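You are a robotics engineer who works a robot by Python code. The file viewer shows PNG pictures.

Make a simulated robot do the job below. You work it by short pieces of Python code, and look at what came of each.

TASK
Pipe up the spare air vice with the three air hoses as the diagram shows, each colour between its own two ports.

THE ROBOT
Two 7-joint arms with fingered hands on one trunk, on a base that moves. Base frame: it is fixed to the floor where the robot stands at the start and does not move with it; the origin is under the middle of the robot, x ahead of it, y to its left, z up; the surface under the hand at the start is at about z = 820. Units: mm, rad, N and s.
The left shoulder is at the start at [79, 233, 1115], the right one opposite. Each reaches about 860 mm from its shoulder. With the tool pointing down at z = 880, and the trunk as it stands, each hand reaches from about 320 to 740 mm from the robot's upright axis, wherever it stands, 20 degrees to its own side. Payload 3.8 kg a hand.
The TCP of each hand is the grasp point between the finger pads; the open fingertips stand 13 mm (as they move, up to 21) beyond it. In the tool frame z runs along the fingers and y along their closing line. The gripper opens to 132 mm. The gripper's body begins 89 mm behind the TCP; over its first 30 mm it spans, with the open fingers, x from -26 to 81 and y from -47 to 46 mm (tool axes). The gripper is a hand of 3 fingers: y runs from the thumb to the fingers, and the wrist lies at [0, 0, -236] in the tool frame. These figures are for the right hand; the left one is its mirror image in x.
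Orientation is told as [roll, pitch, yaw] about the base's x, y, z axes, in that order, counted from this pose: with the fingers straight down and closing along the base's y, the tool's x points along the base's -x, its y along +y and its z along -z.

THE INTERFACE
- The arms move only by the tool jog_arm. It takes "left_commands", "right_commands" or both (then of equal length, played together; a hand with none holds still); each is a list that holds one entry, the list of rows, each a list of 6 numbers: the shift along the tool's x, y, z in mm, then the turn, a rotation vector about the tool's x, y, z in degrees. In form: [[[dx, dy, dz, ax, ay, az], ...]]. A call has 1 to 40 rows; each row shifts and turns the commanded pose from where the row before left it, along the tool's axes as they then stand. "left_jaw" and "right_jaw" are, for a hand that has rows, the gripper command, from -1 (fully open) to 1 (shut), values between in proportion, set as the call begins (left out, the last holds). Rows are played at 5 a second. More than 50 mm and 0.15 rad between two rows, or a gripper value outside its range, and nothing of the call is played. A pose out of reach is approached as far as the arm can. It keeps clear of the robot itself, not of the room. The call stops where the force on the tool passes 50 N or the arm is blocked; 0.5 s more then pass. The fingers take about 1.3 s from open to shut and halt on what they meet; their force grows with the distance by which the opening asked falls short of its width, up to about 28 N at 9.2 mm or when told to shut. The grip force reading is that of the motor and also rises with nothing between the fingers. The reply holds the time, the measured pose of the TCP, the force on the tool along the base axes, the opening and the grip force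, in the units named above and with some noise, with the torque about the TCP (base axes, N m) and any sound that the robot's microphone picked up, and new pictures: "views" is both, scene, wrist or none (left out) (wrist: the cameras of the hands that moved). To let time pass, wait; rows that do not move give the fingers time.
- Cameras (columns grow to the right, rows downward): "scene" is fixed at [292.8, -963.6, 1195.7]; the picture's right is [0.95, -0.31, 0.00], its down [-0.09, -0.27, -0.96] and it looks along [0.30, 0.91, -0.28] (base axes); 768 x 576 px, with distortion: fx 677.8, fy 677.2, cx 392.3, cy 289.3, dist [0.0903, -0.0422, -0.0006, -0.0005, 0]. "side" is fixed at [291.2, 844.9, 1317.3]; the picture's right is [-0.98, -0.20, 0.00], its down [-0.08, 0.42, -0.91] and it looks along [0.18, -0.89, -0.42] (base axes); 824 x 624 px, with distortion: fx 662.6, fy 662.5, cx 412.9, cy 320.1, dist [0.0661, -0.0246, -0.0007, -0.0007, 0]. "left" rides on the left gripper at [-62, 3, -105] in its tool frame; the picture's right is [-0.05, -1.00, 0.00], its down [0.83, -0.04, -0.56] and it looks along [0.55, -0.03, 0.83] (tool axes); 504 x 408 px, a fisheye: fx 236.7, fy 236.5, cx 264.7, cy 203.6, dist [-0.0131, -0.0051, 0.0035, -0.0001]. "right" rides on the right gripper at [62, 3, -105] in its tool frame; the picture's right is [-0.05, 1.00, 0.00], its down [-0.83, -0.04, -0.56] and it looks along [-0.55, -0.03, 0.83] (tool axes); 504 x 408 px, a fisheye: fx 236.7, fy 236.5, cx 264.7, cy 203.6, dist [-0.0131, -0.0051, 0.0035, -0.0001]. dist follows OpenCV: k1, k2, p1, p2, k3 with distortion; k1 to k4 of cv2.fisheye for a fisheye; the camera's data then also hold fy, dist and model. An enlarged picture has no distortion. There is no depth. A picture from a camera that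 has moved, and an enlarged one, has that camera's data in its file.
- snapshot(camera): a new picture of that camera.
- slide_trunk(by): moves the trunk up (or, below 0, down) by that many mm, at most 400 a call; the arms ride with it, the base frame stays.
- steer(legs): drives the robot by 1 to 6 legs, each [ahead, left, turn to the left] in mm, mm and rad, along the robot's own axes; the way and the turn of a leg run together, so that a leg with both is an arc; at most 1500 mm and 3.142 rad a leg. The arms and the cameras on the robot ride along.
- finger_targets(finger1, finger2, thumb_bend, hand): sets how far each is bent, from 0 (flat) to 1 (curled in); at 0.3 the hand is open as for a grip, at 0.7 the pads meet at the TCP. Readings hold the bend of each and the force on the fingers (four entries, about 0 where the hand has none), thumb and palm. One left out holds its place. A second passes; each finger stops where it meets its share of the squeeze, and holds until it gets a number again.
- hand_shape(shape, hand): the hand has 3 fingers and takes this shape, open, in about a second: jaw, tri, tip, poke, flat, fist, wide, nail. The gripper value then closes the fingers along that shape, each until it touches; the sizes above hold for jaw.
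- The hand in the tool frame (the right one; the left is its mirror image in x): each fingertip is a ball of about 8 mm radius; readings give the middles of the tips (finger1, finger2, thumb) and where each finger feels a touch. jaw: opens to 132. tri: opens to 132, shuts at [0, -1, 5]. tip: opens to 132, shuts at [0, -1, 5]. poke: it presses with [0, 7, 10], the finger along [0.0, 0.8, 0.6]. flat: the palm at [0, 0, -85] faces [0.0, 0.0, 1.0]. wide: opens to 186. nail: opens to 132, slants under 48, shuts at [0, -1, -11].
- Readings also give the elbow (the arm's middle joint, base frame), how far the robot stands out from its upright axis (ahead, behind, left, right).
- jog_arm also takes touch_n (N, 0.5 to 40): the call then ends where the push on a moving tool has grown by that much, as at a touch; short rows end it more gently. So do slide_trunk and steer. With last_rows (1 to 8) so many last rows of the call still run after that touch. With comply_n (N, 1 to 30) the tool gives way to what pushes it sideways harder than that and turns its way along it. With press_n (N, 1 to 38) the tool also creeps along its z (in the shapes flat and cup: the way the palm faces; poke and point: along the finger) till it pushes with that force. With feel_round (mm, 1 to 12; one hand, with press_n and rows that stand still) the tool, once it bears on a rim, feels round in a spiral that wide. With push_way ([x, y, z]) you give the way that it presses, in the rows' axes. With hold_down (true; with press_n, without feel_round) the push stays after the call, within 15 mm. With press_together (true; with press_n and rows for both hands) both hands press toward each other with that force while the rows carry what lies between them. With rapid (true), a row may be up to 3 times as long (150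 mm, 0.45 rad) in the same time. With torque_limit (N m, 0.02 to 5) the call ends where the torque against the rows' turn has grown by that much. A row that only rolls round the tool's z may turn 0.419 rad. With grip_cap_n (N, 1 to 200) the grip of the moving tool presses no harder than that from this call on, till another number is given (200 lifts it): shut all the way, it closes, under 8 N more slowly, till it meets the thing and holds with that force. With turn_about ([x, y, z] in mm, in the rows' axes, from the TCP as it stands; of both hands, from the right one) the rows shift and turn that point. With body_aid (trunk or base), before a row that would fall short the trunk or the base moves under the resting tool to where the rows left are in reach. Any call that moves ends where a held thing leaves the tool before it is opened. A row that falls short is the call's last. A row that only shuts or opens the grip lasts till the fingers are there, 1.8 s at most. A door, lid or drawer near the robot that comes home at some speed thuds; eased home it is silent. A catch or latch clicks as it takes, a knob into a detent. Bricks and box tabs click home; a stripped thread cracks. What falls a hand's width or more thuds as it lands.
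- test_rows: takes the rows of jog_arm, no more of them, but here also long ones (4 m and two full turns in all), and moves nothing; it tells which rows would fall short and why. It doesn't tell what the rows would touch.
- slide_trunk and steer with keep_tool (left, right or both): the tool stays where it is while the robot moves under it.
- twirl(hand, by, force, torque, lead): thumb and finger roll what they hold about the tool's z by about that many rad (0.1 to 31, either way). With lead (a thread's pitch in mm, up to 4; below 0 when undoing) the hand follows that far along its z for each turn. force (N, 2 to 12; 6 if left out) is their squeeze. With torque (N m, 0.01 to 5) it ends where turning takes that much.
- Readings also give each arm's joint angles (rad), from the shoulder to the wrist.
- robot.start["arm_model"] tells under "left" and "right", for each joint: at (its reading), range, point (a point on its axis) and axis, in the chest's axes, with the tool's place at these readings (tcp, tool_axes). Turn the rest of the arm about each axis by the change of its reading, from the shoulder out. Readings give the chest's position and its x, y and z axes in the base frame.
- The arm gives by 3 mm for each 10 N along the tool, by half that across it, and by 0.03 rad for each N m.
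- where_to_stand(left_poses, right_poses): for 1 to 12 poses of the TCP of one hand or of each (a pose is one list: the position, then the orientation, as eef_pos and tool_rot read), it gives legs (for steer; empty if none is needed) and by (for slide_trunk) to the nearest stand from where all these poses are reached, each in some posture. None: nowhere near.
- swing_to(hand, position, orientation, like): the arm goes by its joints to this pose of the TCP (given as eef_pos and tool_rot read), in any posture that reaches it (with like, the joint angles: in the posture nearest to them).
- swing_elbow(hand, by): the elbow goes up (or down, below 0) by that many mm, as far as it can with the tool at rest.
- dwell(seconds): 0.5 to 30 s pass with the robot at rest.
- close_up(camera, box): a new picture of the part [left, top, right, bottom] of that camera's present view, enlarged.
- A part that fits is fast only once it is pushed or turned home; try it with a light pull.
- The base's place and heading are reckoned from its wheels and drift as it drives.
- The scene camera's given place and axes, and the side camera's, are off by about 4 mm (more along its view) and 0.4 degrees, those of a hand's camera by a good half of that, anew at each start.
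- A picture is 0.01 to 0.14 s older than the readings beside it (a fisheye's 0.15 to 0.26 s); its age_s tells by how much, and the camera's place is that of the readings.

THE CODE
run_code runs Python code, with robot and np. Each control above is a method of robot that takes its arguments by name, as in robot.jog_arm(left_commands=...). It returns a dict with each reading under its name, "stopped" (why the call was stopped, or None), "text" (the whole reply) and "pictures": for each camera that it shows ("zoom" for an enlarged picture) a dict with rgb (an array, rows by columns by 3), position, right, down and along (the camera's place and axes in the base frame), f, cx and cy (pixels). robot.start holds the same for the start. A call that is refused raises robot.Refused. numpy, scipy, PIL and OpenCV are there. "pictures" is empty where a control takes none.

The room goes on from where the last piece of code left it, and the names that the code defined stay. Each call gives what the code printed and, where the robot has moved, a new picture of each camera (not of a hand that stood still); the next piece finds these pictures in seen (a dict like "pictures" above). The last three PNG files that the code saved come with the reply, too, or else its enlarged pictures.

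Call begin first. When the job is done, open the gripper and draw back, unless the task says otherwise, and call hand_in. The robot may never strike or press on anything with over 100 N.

Request:
begin()

```text
The code runs in /workdir/runs/start0.
t: 0.0
left_eef_pos: [480.9, 158.1, 1137.5]
left_tool_rot: [0.001, -0.001, -0.002]
left_ft_force: [0.8, -0.4, 0.1]
left_torque: [0.01, -0.02, 0.03]
left_opening: 131.8
left_grasp_force: 0.1
left_shape: jaw
left_bend: [0.3, 0.3, 0.3]
left_finger forces: [0.0, 0.0, 0.1, 0.1, 0.1, 0.0]
left_fingertips: [[-12.0, 74.3, 5.0], [12.9, 73.7, 4.9], [-0.5, -75.5, 4.2]]
left_joint angles: [2.229, 1.072, -1.063, 1.55, -1.194, 2.011, -0.463]
left_elbow: [341.6, 380.4, 1235.7]
right_eef_pos: [337.4, -157.8, 1103.4]
right_tool_rot: [0.0, 0.001, 0.0]
right_ft_force: [0.1, 0.0, 0.2]
right_torque: [0.01, -0.01, -0.01]
right_opening: 132.1
right_grasp_force: 0.1
right_shape: jaw
right_bend: [0.3, 0.3, 0.3]
right_finger forces: [0.0, 0.0, 0.1, 0.0, 0.0, 0.1]
right_fingertips: [[11.8, 73.8, 4.5], [-11.9, 74.2, 4.3], [0.0, -74.8, 4.0]]
right_joint angles: [2.018, 1.159, -0.691, 2.129, 2.18, -2.011, 0.066]
right_elbow: [328.8, -419.4, 1200.7]
trunk travel left (down, up): [-400.0, 82.0]
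robot x, y, heading: [0.6, -1.5, -0.0]
stands out: [569.0, 280.0, 455.0, 495.0]
chest position: [33.8, 0.4, 1100.6]
chest axes: [[0.9148, 0.0, -0.4039], [0.0, 1.0, 0.0], [0.4039, 0.0, 0.9148]]
at 0 s; pictures: scene, right, left, side
```

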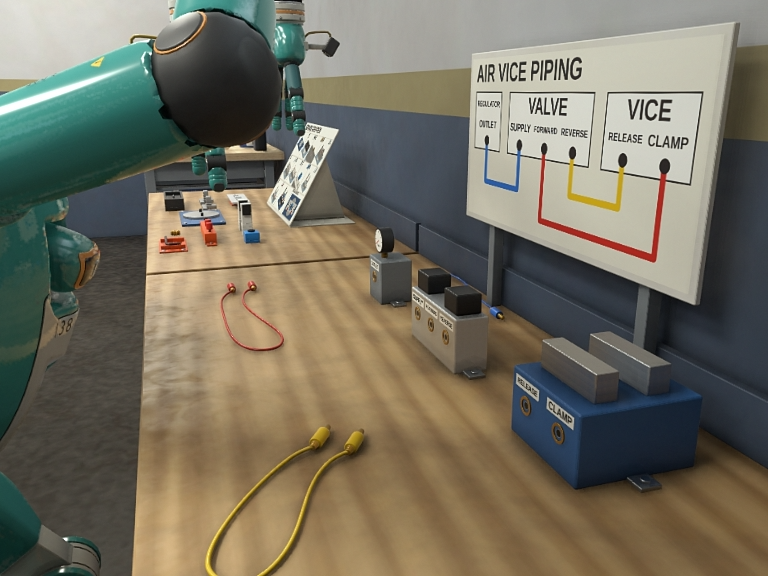

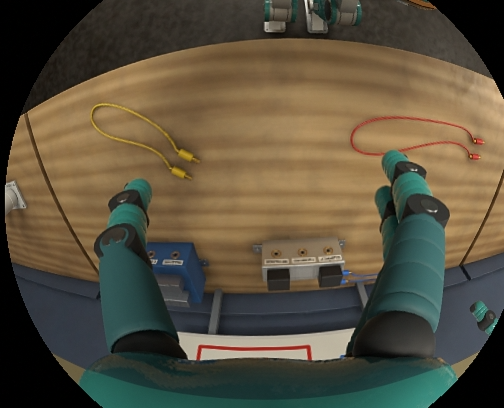

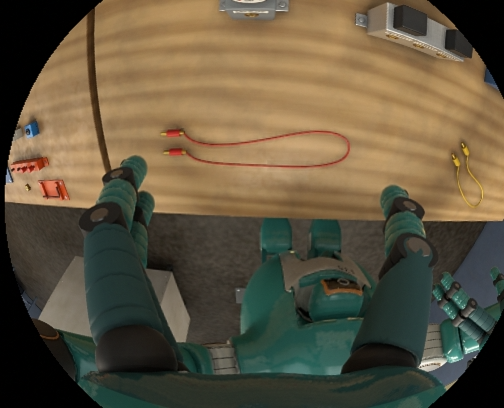

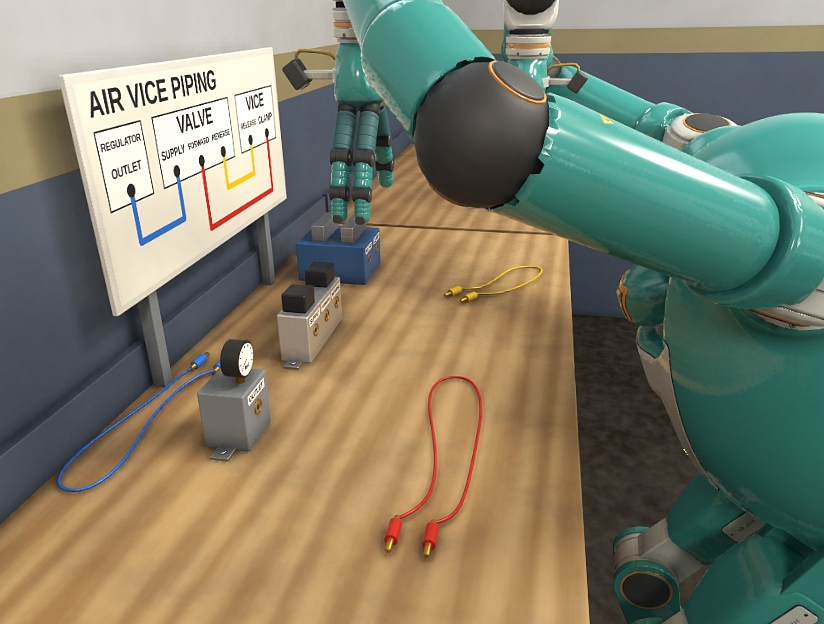

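```python
import numpy as np, cv2, json
from PIL import Image
print(robot.start.keys())
for k,v in robot.start['pictures'].items():
    print(k,{a:(b if a!='rgb' else b.shape) for a,b in v.items()})
print(robot.start['arm_model'])
def save(name,p):
    Image.fromarray(p['rgb'] if isinstance(p,dict) else p).save(name)
z1=robot.close_up(camera='scene',box=[350,210,520,390]); save('a.png',z1['pictures']['zoom'])
z2=robot.close_up(camera='scene',box=[490,320,720,500]); save('b.png',z2['pictures']['zoom'])
z3=robot.close_up(camera='side',box=[160,240,400,470]); save('c.png',z3['pictures']['zoom'])
print(z3['text'])
print({a:(b if a!='rgb' else b.shape) for a,b in z3['pictures']['zoom'].items()})
```

```text
dict_keys(['stopped', 'text', 't', 'left_eef_pos', 'left_tool_rot', 'left_ft_force', 'left_torque', 'left_opening', 'left_grasp_force', 'left_shape', 'left_bend', 'left_finger forces', 'left_fingertips', 'left_joint angles', 'left_elbow', 'right_eef_pos', 'right_tool_rot', 'right_ft_force', 'right_torque', 'right_opening', 'right_grasp_force', 'right_shape', 'right_bend', 'right_finger forces', 'right_fingertips', 'right_joint angles', 'right_elbow', 'trunk travel left (down, up)', 'robot x, y, heading', 'stands out', 'chest position', 'chest axes', 'pictures', 'arm_model'])
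scene {'position': array([ 292.8, -963.6, 1195.7]), 'right': array([ 0.9505, -0.3108,  0.    ]), 'down': array([-0.0873, -0.267 , -0.9597]), 'along': array([ 0.2983,  0.9122, -0.2809]), 'f': 677.8, 'cx': 392.3, 'cy': 289.3, 'fy': 677.2, 'dist': array([ 0.0903, -0.0422, -0.0006, -0.0005,  0.    ]), 'model': 'radial', 'age_s': 0.041, 'rgb': (576, 768, 3)}
right {'position': array([ 273.6, -155. , 1209.5]), 'right': array([ 5.160e-02,  9.986e-01, -5.000e-04]), 'down': array([ 0.8301, -0.0426,  0.556 ]), 'along': array([ 0.5552, -0.0291, -0.8312]), 'f': 236.7, 'cx': 264.7, 'cy': 203.6, 'fy': 236.5, 'dist': array([-0.0131, -0.0051,  0.0035, -0.0001]), 'model': 'fisheye', 'age_s': 0.186, 'rgb': (408, 504, 3)}
left {'position': array([ 544.6,  160.9, 1240.7]), 'right': array([ 5.200e-02, -9.986e-01,  1.000e-04]), 'down': array([-0.831 , -0.0433,  0.5546]), 'along': array([-0.5539, -0.0289, -0.8322]), 'f': 236.7, 'cx': 264.7, 'cy': 203.6, 'fy': 236.5, 'dist': array([-0.0131, -0.0051,  0.0035, -0.0001]), 'model': 'fisheye', 'age_s': 0.186, 'rgb': (408, 504, 3)}
side {'position': array([ 291.2,  844.9, 1317.3]), 'right': array([-0.9804, -0.1971,  0.    ]), 'down': array([-0.0837,  0.4163, -0.9054]), 'along': array([ 0.1785, -0.8876, -0.4246]), 'f': 662.6, 'cx': 412.9, 'cy': 320.1, 'fy': 662.5, 'dist': array([ 0.0661, -0.0246, -0.0007, -0.0007,  0.    ]), 'model': 'radial', 'age_s': 0.047, 'rgb': (624, 824, 3)}
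{'left': {'at': [2.22809, 1.07216, -1.06256, 1.5495, -1.19398, 2.00992, -0.46181], 'range': [[-1.15192, 2.96706], [-0.40143, 2.56563], [-2.56563, 2.56563], [0.03491, 2.51327], [-2.86234, 2.86234], [-2.00713, 2.00713], [-3.00197, 3.00197]], 'point': [[20.0, 173.9, 0.0], [36.2, 233.2, 31.4], [91.0, 285.2, 91.8], [224.5, 382.1, 248.6], [259.9, 321.3, 319.3], [299.9, 157.4, 431.0], [322.1, 157.4, 380.7]], 'axis': [[0.0, -0.9553, -0.2955], [-0.6109, -0.234, 0.7563], [-0.5672, -0.5372, -0.6243], [0.8025, -0.1899, -0.5656], [-0.1973, 0.8102, -0.552], [0.8189, 0.4458, 0.3616], [-0.404, 0.0001, 0.9148]], 'slides': [False, False, False, False, False, False, False], 'tcp': [395.3, 157.4, 214.8], 'tool_axes': [[-0.9148, -0.0002, -0.404], [-0.0001, 1.0, -0.0002], [0.404, -0.0001, -0.9148]]}, 'right': {'at': [2.01743, 1.1582, -0.6915, 2.12983, 2.17974, -2.00992, 0.06562], 'range': [[-1.15192, 2.96706], [-0.40143, 2.56563], [-2.56563, 2.56563], [0.03491, 2.51327], [-2.86234, 2.86234], [-2.00713, 2.00713], [-3.00197, 3.00197]], 'point': [[20.0, -173.9, 0.0], [38.4, -234.3, 27.9], [95.4, -296.1, 75.6], [231.6, -420.8, 208.8], [226.4, -340.4, 267.6], [180.7, -157.6, 341.5], [202.9, -157.6, 291.2]], 'axis': [[0.0, -0.9553, 0.2955], [0.4319, -0.2665, -0.8616], [0.5897, -0.6394, 0.4934], [-0.8011, -0.3856, 0.4578], [-0.226, 0.9031, 0.3653], [0.9129, 0.0654, 0.403], [0.4038, 0.0002, -0.9148]], 'slides': [False, False, False, False, False, False, False], 'tcp': [276.1, -157.5, 125.3], 'tool_axes': [[-0.9148, 0.0002, -0.4038], [0.0001, 1.0, 0.0003], [0.4038, 0.0002, -0.9148]]}}
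2.73 times; it has an f, cx and cy of its own
{'position': array([ 291.2,  844.9, 1317.3]), 'right': array([-0.9804, -0.1971,  0.    ]), 'down': array([-0.0837,  0.4163, -0.9054]), 'along': array([ 0.1785, -0.8876, -0.4246]), 'f': 1807.1, 'cx': 771.0, 'cy': 218.2, 'age_s': 0.047, 'rgb': (626, 824, 3)}
at 0 s; pictures: a.png, b.png, c.png
```

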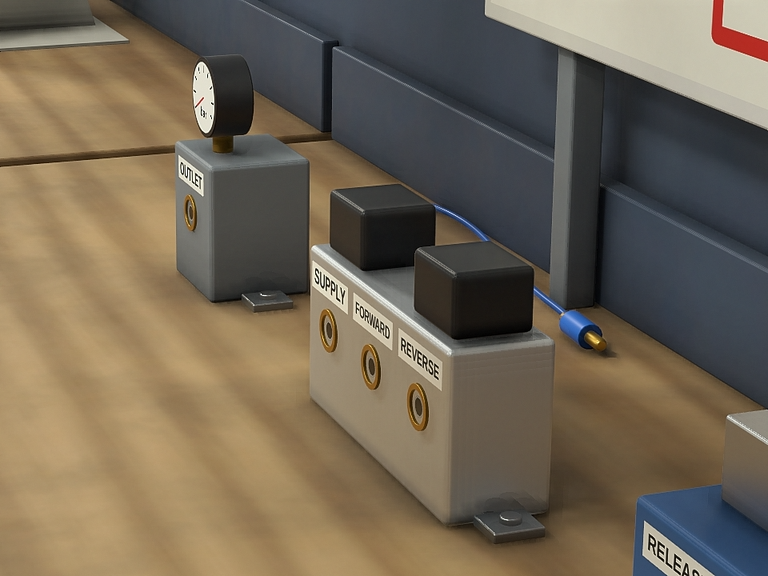

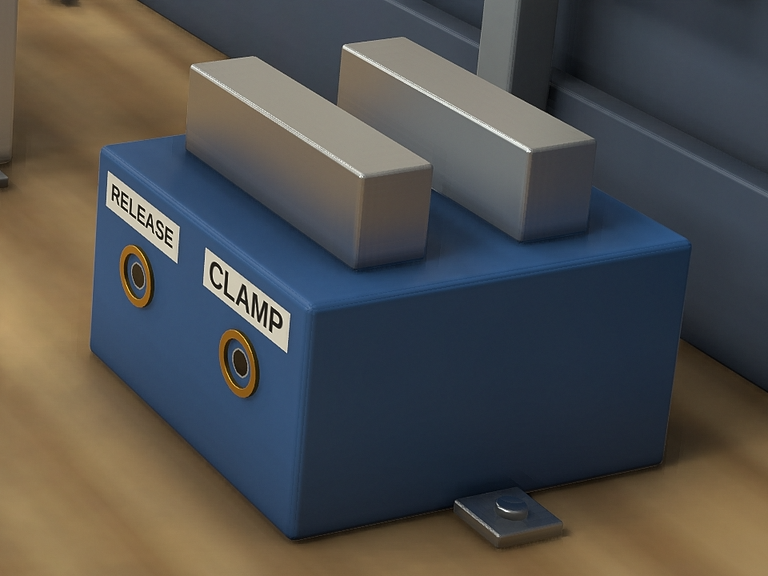

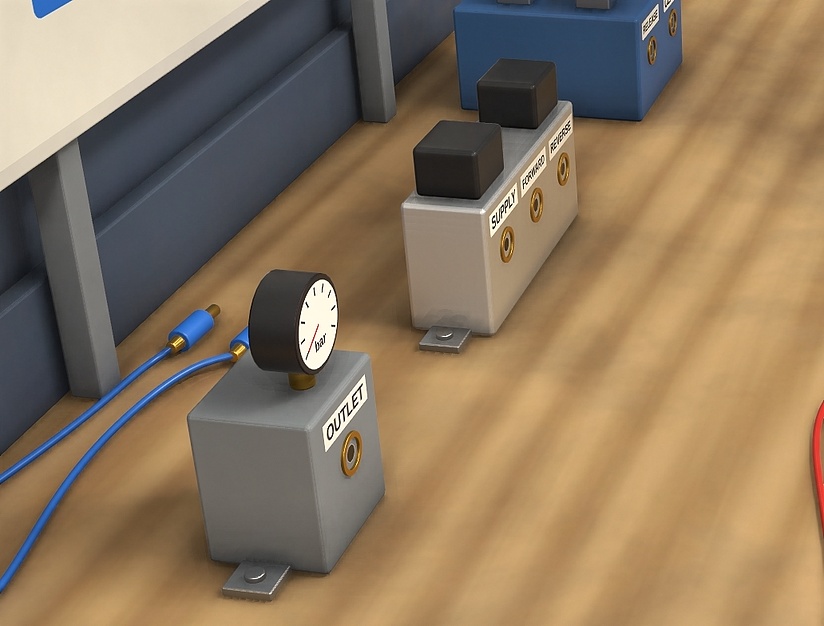

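```python
from scipy.spatial.transform import Rotation as Rot
R0=np.array([[-1,0,0],[0,1,0],[0,0,-1.]])
def Rof(rpy): return Rot.from_euler('xyz',rpy).as_matrix()@R0
def rpyof(R): return Rot.from_matrix(R@R0.T).as_euler('xyz')
def Rcam(p): return np.array([p['right'],p['down'],p['along']]).T
def ray(p,u,v):
    K=np.array([[p['f'],0,p['cx']],[0,p.get('fy',p['f']),p['cy']],[0,0,1.]])
    pt=np.array([[[u,v]]],float)
    m=p.get('model')
    if m=='fisheye':
        x=(u-p['cx'])/p['f']; y=(v-p['cy'])/p['fy']; td=np.hypot(x,y); th=td; k=p['dist']
        for i in range(20):
            th=td/(1+k[0]*th**2+k[1]*th**4+k[2]*th**6+k[3]*th**8)
        d=np.array([x/td*np.sin(th),y/td*np.sin(th),np.cos(th)]) if td>1e-9 else np.array([0,0,1.])
    elif m=='radial':
        q=cv2.undistortPoints(pt,K,np.array(p['dist']))[0,0]; d=np.array([q[0],q[1],1])
    else:
        d=np.array([(u-p['cx'])/p['f'],(v-p['cy'])/p.get('fy',p['f']),1])
    d=Rcam(p)@d
    return np.array(p['position'],float),d/np.linalg.norm(d)
def proj(p,X):
    q=Rcam(p).T@(np.array(X,float)-p['position']); m=p.get('model')
    if m=='fisheye':
        r=np.hypot(q[0],q[1]); th=np.arctan2(r,q[2]); k=p['dist']
        td=th*(1+k[0]*th**2+k[1]*th**4+k[2]*th**6+k[3]*th**8)
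        return np.array([p['cx']+p['f']*td*q[0]/r,p['cy']+p['fy']*td*q[1]/r])
    K=np.array([[p['f'],0,p['cx']],[0,p.get('fy',p['f']),p['cy']],[0,0,1.]])
    dist=np.array(p['dist']) if m=='radial' else np.zeros(5)
    return cv2.projectPoints(q[None],np.zeros(3),np.zeros(3),K,dist)[0][0,0]
def onz(p,u,v,z):
    o,d=ray(p,u,v); return o+d*(z-o[2])/d[2]
def tri(obs):
    A=np.zeros((3,3));b=np.zeros(3);rs=[ray(*o) for o in obs]
    for o,d in rs:
        M=np.eye(3)-np.outer(d,d);A+=M;b+=M@o
    X=np.linalg.solve(A,b)
    return X,[round(float(np.linalg.norm(np.cross(X-o,d))),1) for o,d in rs]
np.set_printoptions(precision=2,suppress=True)
Z1,Z2,Z3=[z['pictures']['zoom'] for z in (z1,z2,z3)]
print('outlet',tri([(Z1,190.5,212.5),(Z3,352,453)]))
print('supply',tri([(Z1,329,330.5),(Z3,507,244)]))
print('forward',tri([(Z1,371,367),(Z3,536.5,204.5)]))
print('reverse',tri([(Z1,418,406.5),(Z3,563.5,168.5)]))
print('release',tri([(Z2,137.5,276),(Z3,652.5,50)]))
print('clamp',tri([(Z2,239.5,363),(Z3,673,23)]))
print('blue tip',tri([(Z1,604,346),(Z3,217,308)]))
z4=robot.close_up(camera='scene',box=[460,20,760,310]); save('a.png',z4['pictures']['zoom'])
z5=robot.close_up(camera='side',box=[350,480,470,570]); save('b.png',z5['pictures']['zoom'])
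z6=robot.close_up(camera='scene',box=[280,400,400,490]); save('c.png',z6['pictures']['zoom'])
```

```text
outlet (array([628.1 , 182.88, 866.12]), [6.7, 6.7])
supply (array([629.6 , -42.82, 866.27]), [6.5, 6.5])
forward (array([629.72, -98.  , 866.34]), [6.3, 6.3])
reverse (array([ 629.92, -152.99,  866.58]), [6.4, 6.4])
release (array([ 630.69, -375.92,  866.89]), [6.4, 6.4])
clamp (array([ 631.09, -439.1 ,  866.69]), [6.5, 6.5])
blue tip (array([796.13,  -5.27, 827.8 ]), [7.0, 7.0])
at 0 s; pictures: a.png, b.png, c.png
```

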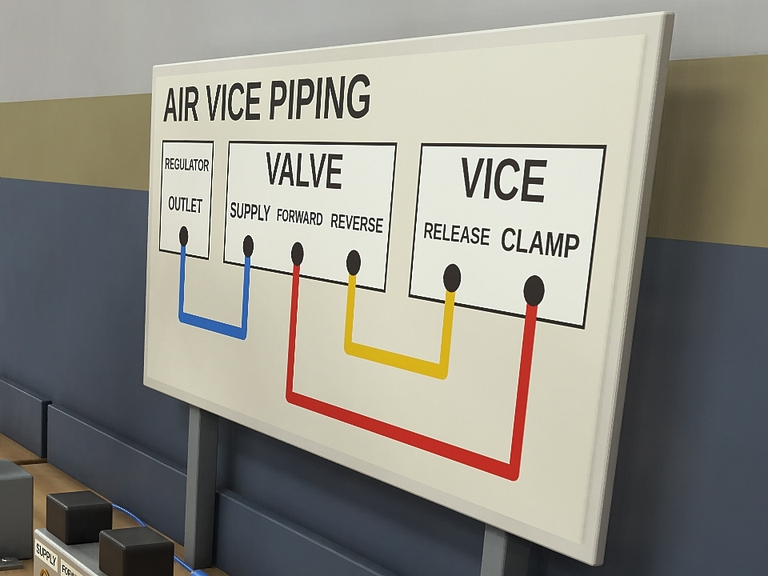

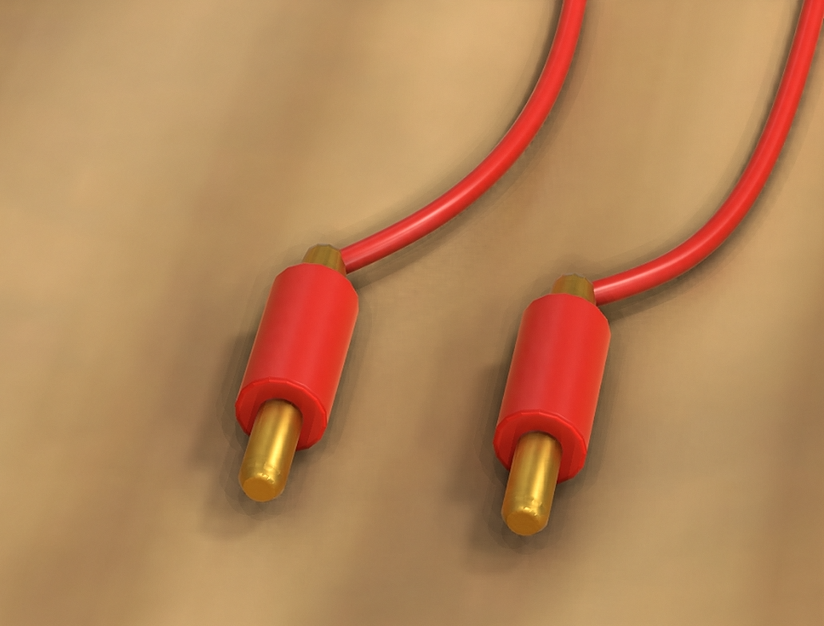

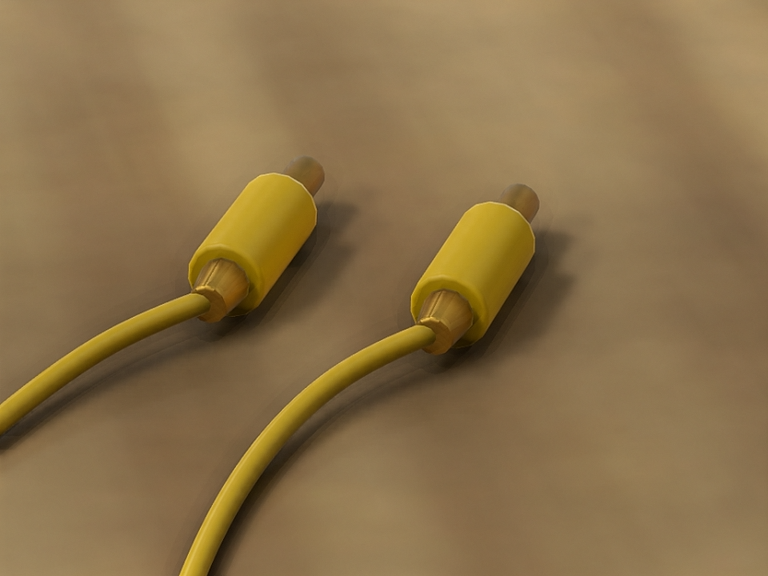

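```python
P=robot.start['pictures']; S=P['scene']; D=P['side']; L=P['left']; Rr=P['right']
print('board top far(+y)',tri([(S,472,53),(D,62,74)]))
print('board bot +y',tri([(S,467,214),(D,113,316)]))
print('board top -y',tri([(S,735,22),(D,272,47)]))
print('board bot -y',tri([(S,696,304),(D,286,198)]))
print('leg +y foot',onz(S,496,306,820),onz(D,163,386,820))
print('leg -y foot',onz(D,268,284,820))
for n,uv in dict(b1tip=(208,353),b1back=(192,367),b2back=(216,368),loop=(60,485),l2=(80,489),l3=(120,465),l4=(160,410),l5=(110,425),l6=(190,380)).items(): print(n,onz(D,*uv,826))
print('wall base',onz(D,0,525,820),onz(D,150,384,820))
for n,uv in dict(r1tip=(389,551),r1back=(396,516),r2tip=(427,556),r2back=(433,521),loop=(455,376)).items(): print(n,onz(D,*uv,828))
for n,uv in dict(r1tip=(161,133),r1back=(186,133),r2tip=(163,153),r2back=(187,153),loop=(350,146)).items(): print('L',n,onz(L,*uv,828))
for n,uv in dict(y1tip=(329,426),y1back=(312,446),y2tip=(362,430),y2back=(347,453)).items(): print(n,onz(S,*uv,828))
for n,uv in dict(y1tip=(192,178),y1back=(169,169),y2tip=(201,161),y2back=(177,151),loop=(93,108)).items(): print('R',n,onz(Rr,*uv,828))
print('table edge',onz(D,589,623,820),onz(D,570,240,820))
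print('gauge top',tri([(Z1,222,55),(Z3,293,270)]))
print('reg top front corners',onz(Z3,309,428,895),onz(Z3,370,353,895),onz(Z3,190,412,895))
print('reg bottom',onz(Z3,329,573,820),onz(Z3,385,493,820),onz(Z3,210,558,820))
print('valve bottom',onz(Z3,494,334,820),onz(Z3,579,215,820),onz(Z3,412,327,820))
print('valve corner',tri([(Z1,311,248),(Z3,485,209)]))
print('vice corner',tri([(Z2,102,148),(Z3,638,3)]))
```

```text
board top far(+y) (array([ 806.69,  170.3 , 1251.16]), [3.2, 3.2])
board bot +y (array([808.05, 176.06, 972.31]), [5.1, 5.1])
board top -y (array([ 807.19, -408.82, 1249.65]), [2.1, 2.1])
board bot -y (array([ 807.9 , -407.06,  972.8 ]), [5.5, 5.5])
leg +y foot [837.23  95.1  820.  ] [810.24  96.91 820.  ]
leg -y foot [ 816.51 -303.73  820.  ]
b1tip [788.96   0.66 826.  ]
b1back [791.19  46.88 826.  ]
b2back [754.65  42.85 826.  ]
loop [800.84 325.34 826.  ]
l2 [774.64 327.51 826.  ]
l3 [756.76 280.68 826.  ]
l4 [774.59 163.94 826.  ]
l5 [818.15 208.12 826.  ]
l6 [774.96  83.08 826.  ]
wall base [824.62 387.27 820.  ] [831.51  95.28 820.  ]
r1tip [413.57 356.6  828.  ]
r1back [417.73 306.65 828.  ]
r2tip [375.37 355.67 828.  ]
r2back [377.88 306.35 828.  ]
loop [397.83   0.03 828.  ]
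L r1tip [421.3 352.4 828. ]
L r1back [419.76 300.68 828.  ]
L r2tip [379.49 353.35 828.  ]
L r2back [379.11 301.99 828.  ]
L loop [410.69  -9.43 828.  ]
y1tip [ 442.08 -274.97  828.  ]
y1back [ 414.65 -313.31  828.  ]
y2tip [ 475.22 -295.97  828.  ]
y2back [ 446.67 -339.43  828.  ]
R y1tip [ 463.77 -301.38  828.  ]
R y1back [ 441.07 -343.8   828.  ]
R y2tip [ 430.92 -277.45  828.  ]
R y2back [ 407.09 -319.35  828.  ]
R loop [ 292.08 -484.45  828.  ]
table edge [221.87 395.91 820.  ] [ 223.59 -705.73  820.  ]
gauge top (array([647.23, 178.37, 957.05]), [5.7, 5.7])
reg top front corners [625.58 215.99 895.  ] [625.69 147.43 895.  ] [683.58 213.85 895.  ]
reg bottom [622.97 219.39 820.  ] [623.03 153.1  820.  ] [681.72 219.45 820.  ]
valve bottom [624.45 -11.08 820.  ] [ 623.69 -174.86  820.  ] [673.41  -9.74 820.  ]
valve corner (array([630.42, -16.32, 900.08]), [5.8, 5.8])
vice corner (array([ 630.89, -353.3 ,  907.25]), [1.8, 1.8])
at 0 s; pictures: none, as the robot has not moved
```

```python
last=dict(robot.start)
def upd(r):
    global last
    if 'right_eef_pos' in r or 'left_eef_pos' in r: last.update({k:v for k,v in r.items() if k!='pictures'})
    return r
def pose(h): return np.array(last[h+'_eef_pos'],float),Rof(last[h+'_tool_rot'])
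def rows_to(p0,Ra,p1,Rb,step=30,astep=0.12,n=None):
    rv=Rot.from_matrix(Ra.T@Rb).as_rotvec(); d=np.array(p1,float)-p0
    if n is None: n=max(1,int(np.ceil(np.linalg.norm(d)/step)),int(np.ceil(np.linalg.norm(rv)/astep)))
    rows=[];R=Ra.copy();dR=Rot.from_rotvec(rv/n).as_matrix()
    for i in range(n):
        rows.append([float(x) for x in list(R.T@d/n)+list(np.degrees(rv/n))]);R=R@dR
    return rows
def brief(r,h):
    print(h,'t',r.get('t'),'pos',r.get(h+'_eef_pos'),'rot',r.get(h+'_tool_rot'),'F',r.get(h+'_ft_force'),'open',r.get(h+'_opening'),'gf',r.get(h+'_grasp_force'),'stop',r.get('stopped'))
def move(h,p=None,R=None,step=30,astep=0.12,jaw=None,quiet=False,n=None,**kw):
    p0,Ra=pose(h)
    rows=rows_to(p0,Ra,p0 if p is None else p,Ra if R is None else R,step,astep,n)
    for i in range(0,len(rows),40):
        a={h+'_commands':[rows[i:i+40]]}
        if jaw is not None: a[h+'_jaw']=jaw
        r=upd(robot.jog_arm(**a,**kw))
        if r['stopped']: break
    if not quiet or r['stopped']: brief(r,h)
    return r
def jaw(h,v,n=1,**kw):
    r=upd(robot.jog_arm(**{h+'_commands':[[[0]*6]*n],h+'_jaw':v},**kw)); return r
def test(h,ps):
    p0,Ra=pose(h);rows=[]
    for p,R in ps:
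        rows+=rows_to(p0,Ra,p,R,n=1);p0,Ra=np.array(p,float),R
    return robot.test_rows(**{h+'_commands':[rows]})['text']
ims=[]
for sh in ['tri','tip','nail','jaw']:
    r=upd(robot.hand_shape(shape=sh,hand='right')); print(sh,r['right_fingertips'],r['right_opening'])
    r=jaw('right',0.75); print(' .75',r['right_fingertips'],r['right_opening'],r['right_bend'])
    z=robot.close_up(camera='right',box=[150,80,380,330]); ims.append(cv2.resize(z['pictures']['zoom']['rgb'],(460,400)))
    r=jaw('right',-1)
print(r['text'])
save('a.png',np.vstack([np.hstack(ims[:2]),np.hstack(ims[2:])]))
```

```text
tri [[11.8, 73.8, 4.5], [-11.9, 74.2, 4.3], [0.0, -74.8, 4.0]] 132.1
 .75 [[12.2, 16.0, 5.3], [-12.6, 16.3, 4.7], [0.1, -17.9, 5.2]] 15.5 [0.65, 0.65, 0.65]
tip [[12.6, 74.6, 5.2], [-11.5, 73.4, 5.0], [-0.1, -74.8, 4.0]] 131.5
 .75 [[12.4, 15.5, 4.9], [-12.1, 15.1, 4.5], [-0.3, -18.4, 4.1]] 16.0 [0.66, 0.66, 0.65]
nail [[12.0, 73.4, 4.9], [-11.8, 72.9, 5.1], [-0.3, -76.4, 3.9]] 130.5
 .75 [[12.3, 15.1, -11.0], [-11.1, 14.7, -11.4], [0.0, -17.2, -11.9]] 15.4 [0.71, 0.71, 0.55]
jaw [[12.1, 73.8, 5.7], [-11.9, 73.5, 5.4], [-0.9, -75.0, 5.2]] 132.2
 .75 [[12.2, 13.1, 5.5], [-12.3, 13.1, 5.3], [-0.6, -15.1, 3.1]] 14.9 [0.67, 0.67, 0.65]
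t: 19.9
left_eef_pos: [480.9, 158.1, 1137.5]
left_tool_rot: [0.001, -0.001, -0.002]
left_ft_force: [0.0, -0.1, -0.7]
left_mean force: [-0.12, -0.1, 0.08]
left_torque: [0.0, -0.01, -0.01]
left_opening: 131.8
left_grasp_force: 0.0
left_shape: jaw
left_bend: [0.3, 0.3, 0.3]
left_finger forces: [0.0, 0.1, 0.0, 0.1, 0.0, 0.1]
left_fingertips: [[-12.0, 74.3, 5.0], [12.9, 73.7, 4.9], [-0.5, -75.5, 4.2]]
left_joint angles: [2.229, 1.072, -1.063, 1.55, -1.194, 2.011, -0.463]
left_elbow: [341.6, 380.4, 1235.7]
right_eef_pos: [337.4, -157.8, 1103.4]
right_tool_rot: [0.0, 0.001, 0.0]
right_ft_force: [-0.2, -0.2, 1.2]
right_mean force: [-0.04, 0.24, 0.12]
right_torque: [0.01, -0.02, -0.02]
right_opening: 131.8
right_grasp_force: 0.0
right_shape: jaw
right_bend: [0.3, 0.3, 0.3]
right_finger forces: [0.0, 0.0, 0.1, 0.0, 0.0, 0.0]
right_fingertips: [[11.9, 73.5, 5.1], [-11.8, 74.2, 5.4], [0.2, -75.8, 4.2]]
right_joint angles: [2.018, 1.159, -0.691, 2.129, 2.18, -2.011, 0.066]
right_elbow: [328.8, -419.4, 1200.7]
right joints allow a turn about the tool's z of: [3.142, -2.967]
trunk travel left (down, up): [-400.0, 82.0]
robot x, y, heading: [0.6, -1.5, -0.0]
stands out: [569.0, 280.0, 455.0, 495.0]
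chest position: [33.8, 0.4, 1100.6]
chest axes: [[0.9148, 0.0, -0.4039], [0.0, 1.0, 0.0], [0.4039, 0.0, 0.9148]]
at 20 s; pictures: scene, side, a.png
```

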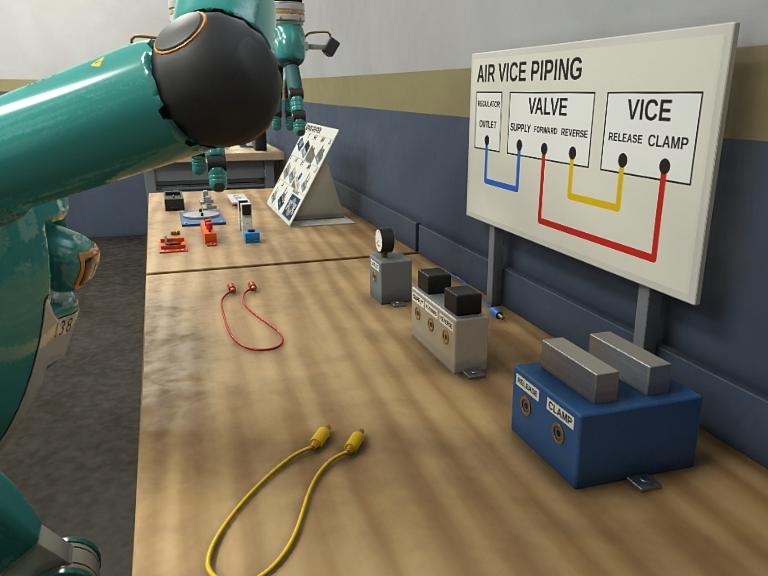

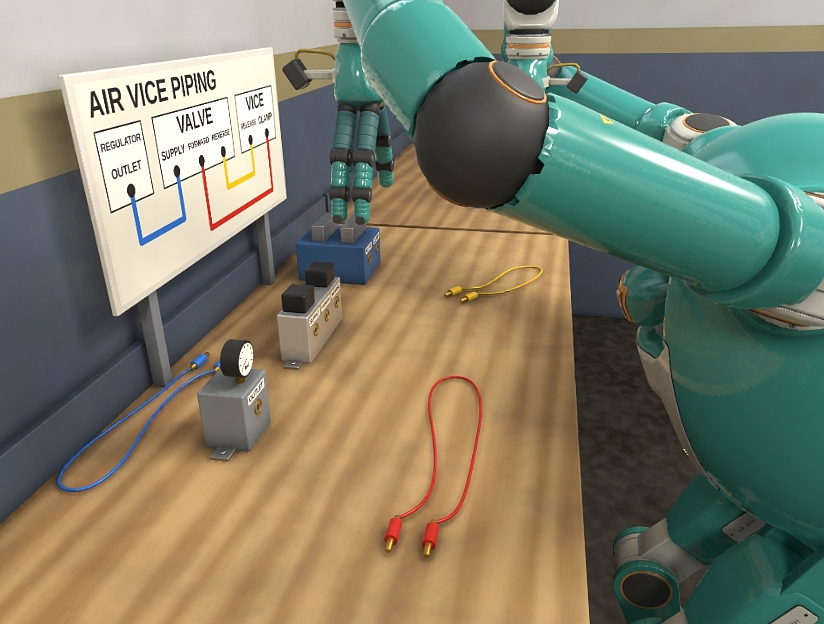

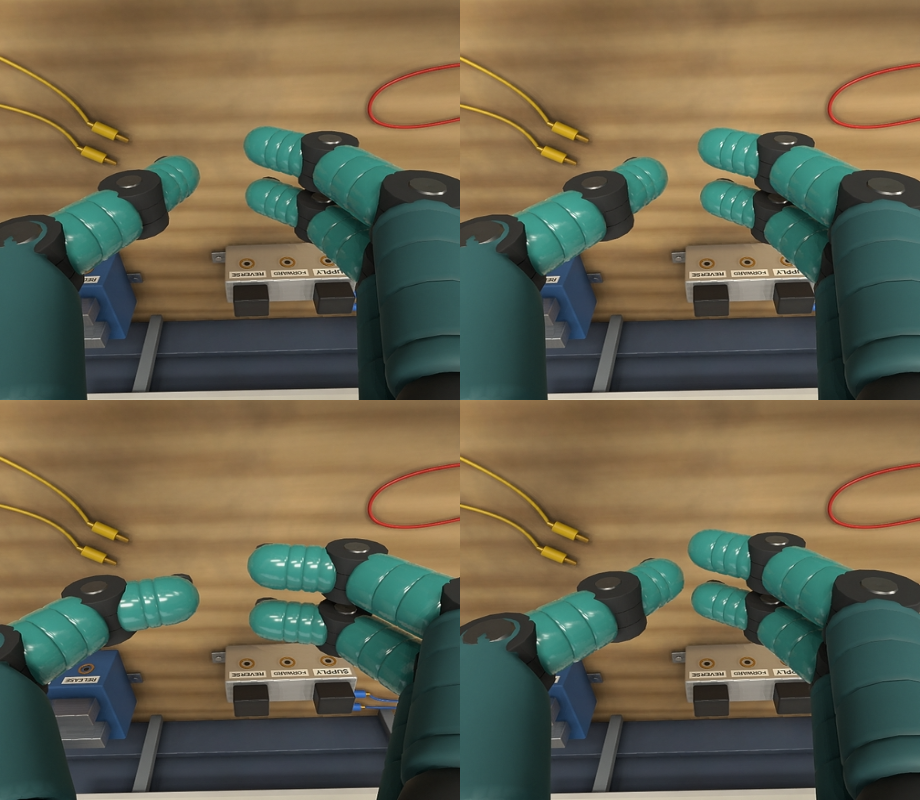

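```python
views=[]
def look(h,box=None,keep=True):
    r=robot.snapshot(camera=h) if box is None else robot.close_up(camera=h,box=[int(b) for b in box])
    p=r['pictures'][h if box is None else 'zoom']; 
    if h in('left','right'):
        p['tcp'],p['R']=pose(h)
    if keep: views.append(p)
    return p
def zoom_at(h,X,w=90,base=None):
    p=base or look(h,keep=False); u,v=proj(p,X); H,W=p['rgb'].shape[:2]; hh=w*H/W
    l=np.clip(u-w/2,0,W-w-1);t=np.clip(v-hh/2,0,H-hh-1)
    return look(h,[l,t,l+w,t+hh])
print(test('right',[([480,-260,980],Rof([0,0,0])),([540,-98,900],Rof([0,0,0])),([610,-43,866],Rof([0,0,0])),([610,-440,866],Rof([0,0,0])),([610,183,866],Rof([0,0,0]))]))
move('right',[440,-300,980],Rof([0,0,0]),jaw=-1)
robot.dwell(seconds=0.5)
a=look('right'); 
b=zoom_at('right',[436,-312,828],100); save('a.png',b)
print({k:v for k,v in b.items() if k!='rgb'})
print({k:v for k,v in a.items() if k!='rgb'})
```

```text
right hand would fall short: row 5 (row 5: the arm is stretched; short by 87.0 mm and 0.0 rad; no clear posture reaches the last pose from here; it does with the base 71.0 mm ahead and 71.0 to the left; it does with the tool turned by [0.367, -0.367, 0.0] rad about the base axes; with body_aid the robot looks for a place from which the rows are in reach)
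right fingertips at the last pose, as now bent (base frame): [[598.0, 257.0, 862.0], [622.0, 257.0, 862.0], [610.0, 108.0, 863.0]]
right t 21.9 pos [441.1, -302.9, 981.3] rot [0.001, 0.001, 0.0] F [0.6, -0.2, -0.5] open 131.8 gf 0.1 stop None
{'position': array([ 377. , -299.8, 1086.3]), 'right': array([ 0.05,  1.  , -0.  ]), 'down': array([ 0.83, -0.04,  0.55]), 'along': array([ 0.55, -0.03, -0.83]), 'f': 1050.6, 'cx': 297.3, 'cy': 675.8, 'age_s': 0.191, 'tcp': array([ 441.1, -302.9,  981.3]), 'R': array([[-1.,  0., -0.],
       [ 0.,  1.,  0.],
       [ 0.,  0., -1.]])}
{'position': array([ 377. , -299.8, 1086.3]), 'right': array([ 0.05,  1.  , -0.  ]), 'down': array([ 0.83, -0.04,  0.55]), 'along': array([ 0.55, -0.03, -0.83]), 'f': 236.7, 'cx': 264.7, 'cy': 203.6, 'fy': 236.5, 'dist': array([-0.01, -0.01,  0.  , -0.  ]), 'model': 'fisheye', 'age_s': 0.191, 'tcp': array([ 441.1, -302.9,  981.3]), 'R': array([[-1.,  0., -0.],
       [ 0.,  1.,  0.],
       [ 0.,  0., -1.]])}
at 22 s; pictures: scene, right, side, a.png
```

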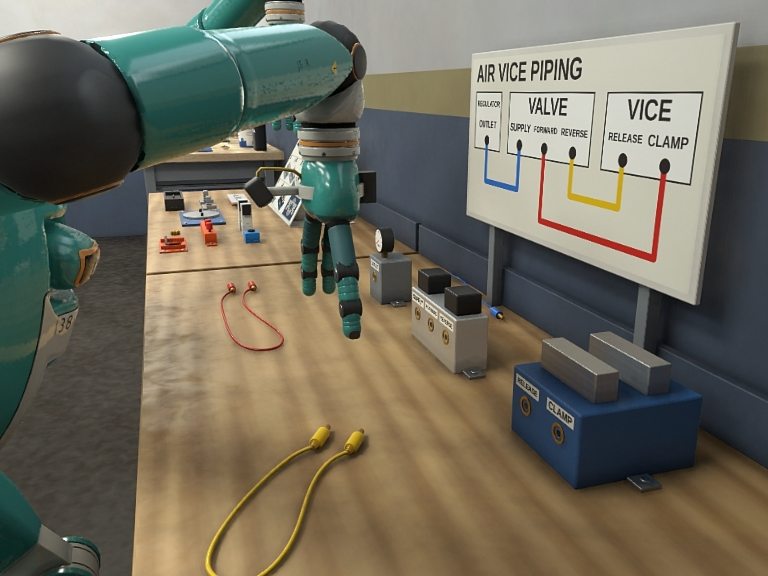

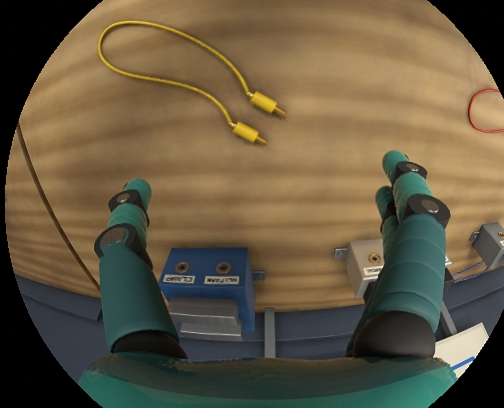

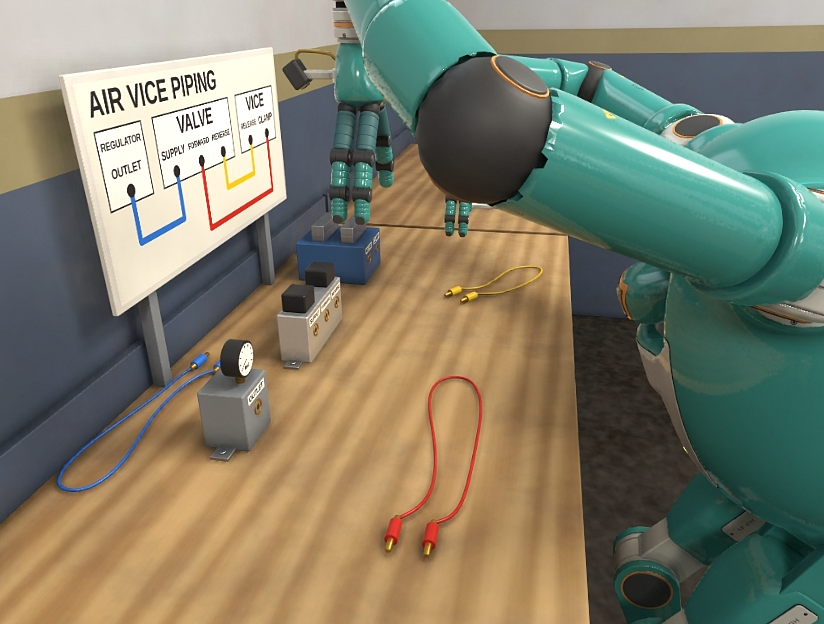

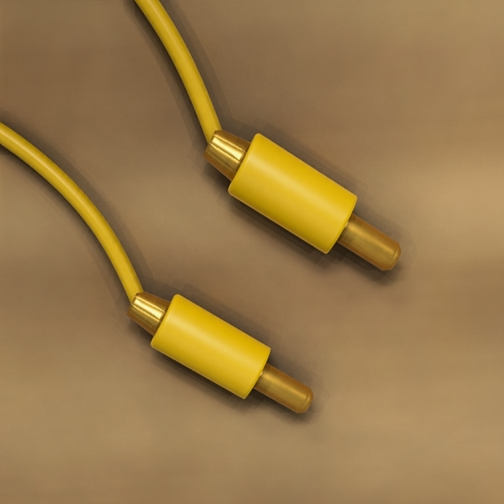

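```python
ports0=dict(supply=[628,-43,866],forward=[628,-98,866],reverse=[628,-153,866],release=[628,-376,866],clamp=[628,-439,866])
def settle(s=0.5): return upd(robot.dwell(seconds=s))
def goto(h,p,R,it=1,tol=0.8,**kw):
    r=move(h,p,R,quiet=True,**kw)
    if r['stopped']: return r
    r=settle()
    for i in range(it):
        p0,Ra=pose(h)
        if np.linalg.norm(p0-p)>tol or np.linalg.norm(Rot.from_matrix(Ra.T@R).as_rotvec())>0.006:
            kw.pop('n',None); r=move(h,p,R,quiet=True,**kw); r=settle()
    brief(r,h); return r
cal=[]
def grab(names,w=40):
    base=look('right',keep=False)
    for n in names:
        z=zoom_at('right',ports0[n],w,base); cal.append((n,z))
for p,rpy,names in [([540,-400,930],[0,0,0],['release','clamp']),
                    ([560,-408,880],[0,0,0],['release','clamp']),
                    ([500,-380,900],[0,-0.4,-0.3],['release','clamp']),
                    ([520,-280,930],[0,0,-0.7],['release','clamp']),
                    ([520,-250,930],[0,0,0.7],['supply','forward','reverse']),
                    ([500,-110,900],[0,-0.4,0.0],['supply','forward','reverse']),
                    ([560,-110,880],[0,0,0.0],['supply','forward','reverse']),
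                    ([560,-110,950],[0,0,0.0],['supply','forward','reverse'])]:
    r=goto('right',p,Rof(rpy),it=0)
    if r['stopped']: break
    grab(names,60)
def sheet(ims,nc=5,s=200):
    ims=[cv2.resize(i,(s,s),interpolation=cv2.INTER_AREA) for i in ims]
    while len(ims)%nc: ims.append(np.zeros_like(ims[0]))
    return np.vstack([np.hstack(ims[i:i+nc]) for i in range(0,len(ims),nc)])
save('a.png',sheet([z['rgb'] for n,z in cal]))
print([z['rgb'].shape for n,z in cal])
```

```text
right t 24.3 pos [538.8, -397.5, 932.1] rot [0.0, -0.001, 0.002] F [0.0, 0.8, -0.3] open 131.8 gf 0.0 stop None
right t 25.5 pos [560.1, -408.0, 876.9] rot [0.0, -0.001, 0.002] F [-0.2, 0.5, 0.4] open 131.8 gf 0.1 stop None
right t 27.6 pos [498.2, -379.0, 901.2] rot [0.005, -0.403, -0.306] F [0.7, -1.4, 0.2] open 131.8 gf 0.0 stop None
right t 29.7 pos [521.5, -279.4, 933.2] rot [-0.007, -0.002, -0.697] F [0.1, -0.4, 0.1] open 131.8 gf 0.1 stop None
right t 33.0 pos [519.0, -251.6, 925.2] rot [-0.003, 0.0, 0.698] F [-0.2, 0.6, -0.5] open 131.8 gf 0.1 stop None
right t 35.3 pos [500.2, -109.3, 898.5] rot [0.007, -0.394, -0.004] F [0.5, 0.0, 0.0] open 131.8 gf 0.0 stop None
right t 37.1 pos [561.7, -109.1, 880.8] rot [-0.005, -0.004, -0.003] F [-1.1, 1.2, -0.3] open 131.8 gf 0.0 stop None
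right t 38.6 pos [559.6, -112.0, 952.5] rot [0.002, -0.006, 0.004] F [0.1, 0.5, 0.7] open 131.8 gf 0.0 stop None
[(504, 504, 3), (504, 504, 3), (504, 504, 3), (504, 504, 3), (504, 504, 3), (504, 504, 3), (504, 504, 3), (504, 504, 3), (504, 504, 3), (504, 504, 3), (504, 504, 3), (504, 504, 3), (504, 504, 3), (504, 504, 3), (504, 504, 3), (504, 504, 3), (504, 504, 3), (504, 504, 3), (504, 504, 3), (504, 504, 3)]
at 39 s; pictures: scene, right, side, a.png
```

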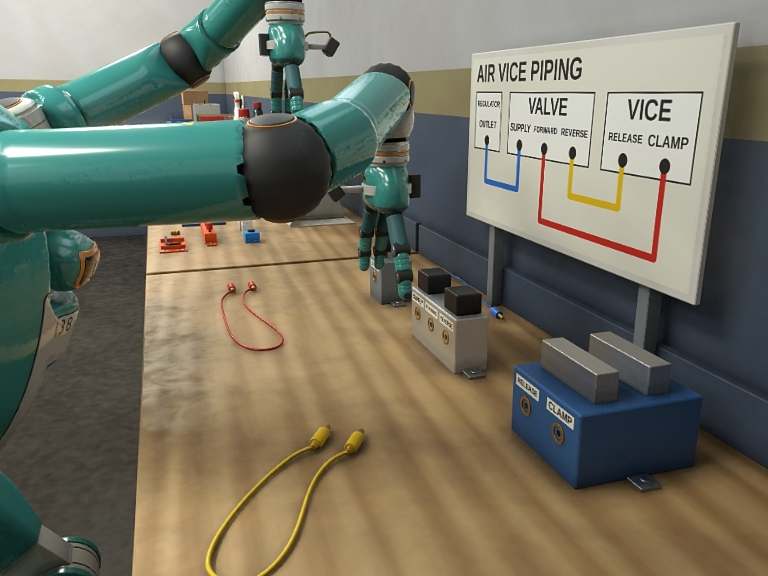

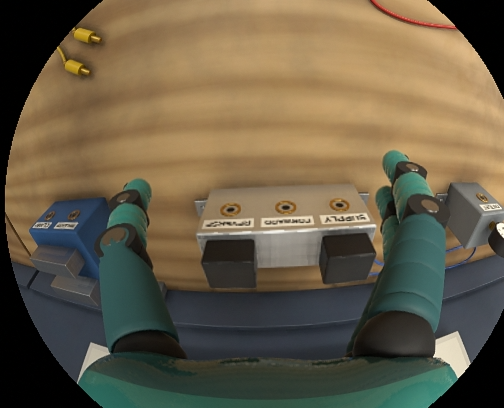

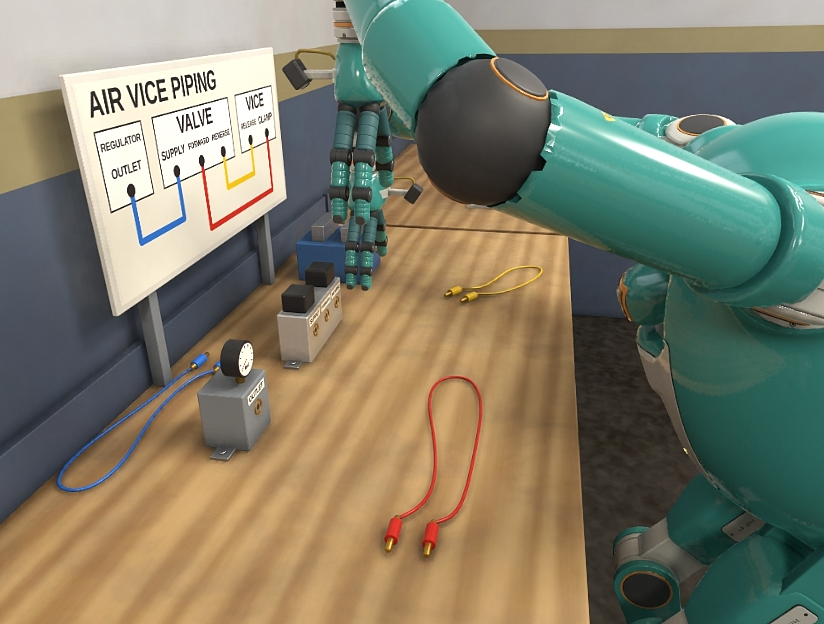

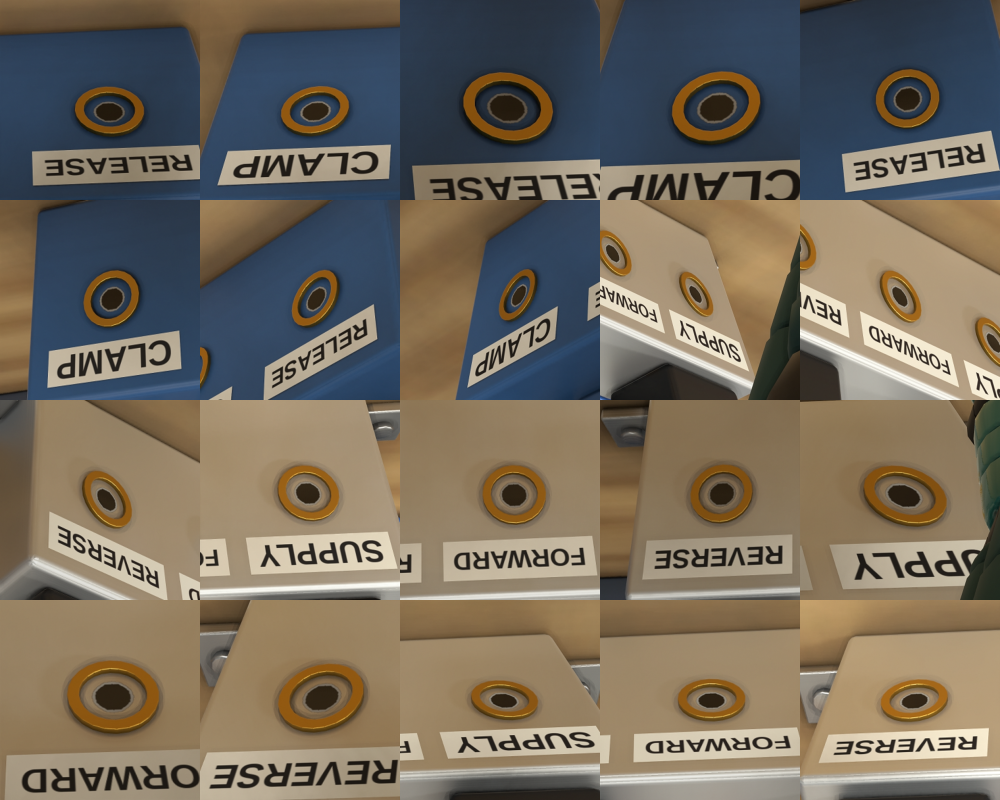

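```python
from scipy.optimize import least_squares
from scipy import ndimage as ndi
guess=[(109,111),(116,111),(107,108),(116,107),(108,98),(112,99),(116,98),(119,94),(96,94),(100,96),(106,99),(108,93),(114,95),(122,94),(104,95),(113,97),(122,98),(104,101),(111,101),(115,101)]
def hole(im,g):
    f=cv2.GaussianBlur(im.astype(np.float32),(0,0),1.2); u,v=int(g[0]),int(g[1])
    c=f[v-2:v+3,u-2:u+3].mean((0,1)); d=np.linalg.norm(f-c,axis=2)
    lab,_=ndi.label(d<22); m=lab==lab[v,u]; m=ndi.binary_fill_holes(m); ys,xs=np.nonzero(m)
    return xs.mean(),ys.mean(),m.sum()
obs=[]
for (n,z),g in zip(cal,guess):
    u,v,a=hole(z['rgb'],np.array(g)*2.52); obs.append((n,z,u,v)); print(n,round(u/2.52,1),round(v/2.52,1),a,end=' | ')
print()
names=list(ports0)
for n in names: print(n,tri([(z,u,v) for m,z,u,v in obs if m==n]))
def fixcam(z,c):
    q=dict(z); Rc=Rcam(z); q['position']=z['position']+Rc@c[:3]; Rn=Rc@Rot.from_rotvec(c[3:6]).as_matrix()
    q['right'],q['down'],q['along']=Rn.T; return q
def res(x):
    out=[]
    for n,z,u,v in obs:
        o,d=ray(fixcam(z,x[:6]),u,v); X=x[6+3*names.index(n):9+3*names.index(n)]
        e=(X-o)-d*((X-o)@d); out+=list(e/0.5)
    return np.r_[out,x[:3]/2.0,x[3:6]/0.004]
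s=least_squares(res,np.r_[np.zeros(6),np.ravel([ports0[n] for n in names])])
CR=s.x[:6]; print(CR[:3],np.degrees(CR[3:])); print(s.x[6:].reshape(-1,3)); print(np.std(s.fun[:-6])*0.5)
print(np.sqrt(np.diag(np.linalg.inv(s.jac.T@s.jac))))
for n,z,u,v in obs[::2]: print(z['R'].T@(z['position']-z['tcp']))
```

```text
release 109.1 111.8 2103 | clamp 115.4 111.4 2004 | release 107.1 107.9 4059 | clamp 116.7 107.8 4042 | release 107.6 99.0 2388 | clamp 112.0 98.9 1966 | release 116.2 98.9 1415 | clamp 118.8 95.4 936 | supply 95.3 94.2 606 | forward 99.7 96.6 977 | reverse 106.2 99.6 1464 | supply 107.7 93.4 2093 | forward 114.0 94.9 2390 | reverse 121.7 93.8 2353 | supply 103.8 95.8 2967 | forward 112.8 96.8 4214 | reverse 121.7 97.7 3586 | supply 103.8 100.6 1473 | forward 111.3 100.5 1635 | reverse 114.5 101.0 1594 | 
supply (array([628.92, -39.12, 864.69]), [0.4, 0.7, 0.4, 0.6])
forward (array([629.13, -94.29, 864.6 ]), [0.4, 1.0, 0.6, 0.6])
reverse (array([ 629.32, -149.38,  864.49]), [0.3, 1.2, 0.8, 0.6])
release (array([ 632.85, -372.93,  864.97]), [0.9, 0.3, 0.8, 0.4])
clamp (array([ 633.37, -437.36,  864.64]), [1.0, 0.3, 0.9, 0.5])
[ 1.61 -1.91  1.59] [-0.06 -0.03  0.13]
[[ 628.36  -37.88  862.8 ]
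 [ 628.65  -92.89  862.47]
 [ 628.9  -147.96  862.15]
 [ 632.65 -371.47  863.05]
 [ 633.14 -435.83  862.61]]
0.32096436566717457
[0.97 1.06 1.05 0.   0.   0.   0.91 0.9  1.3  0.78 0.77 1.28 0.69 0.73
 1.25 0.7  0.76 1.39 0.8  0.79 1.43]
[  61.99    2.72 -105.86]
[  62.39    2.82 -105.96]
[  62.69    1.52 -105.64]
[  61.57    1.41 -104.04]
[  63.71    4.19 -103.91]
[  63.71    4.19 -103.91]
[  63.77    4.44 -104.78]
[  63.69    2.68 -105.07]
[  63.69    2.68 -105.07]
[  64.77    2.47 -103.39]
at 39 s; pictures: none, as the robot has not moved
```

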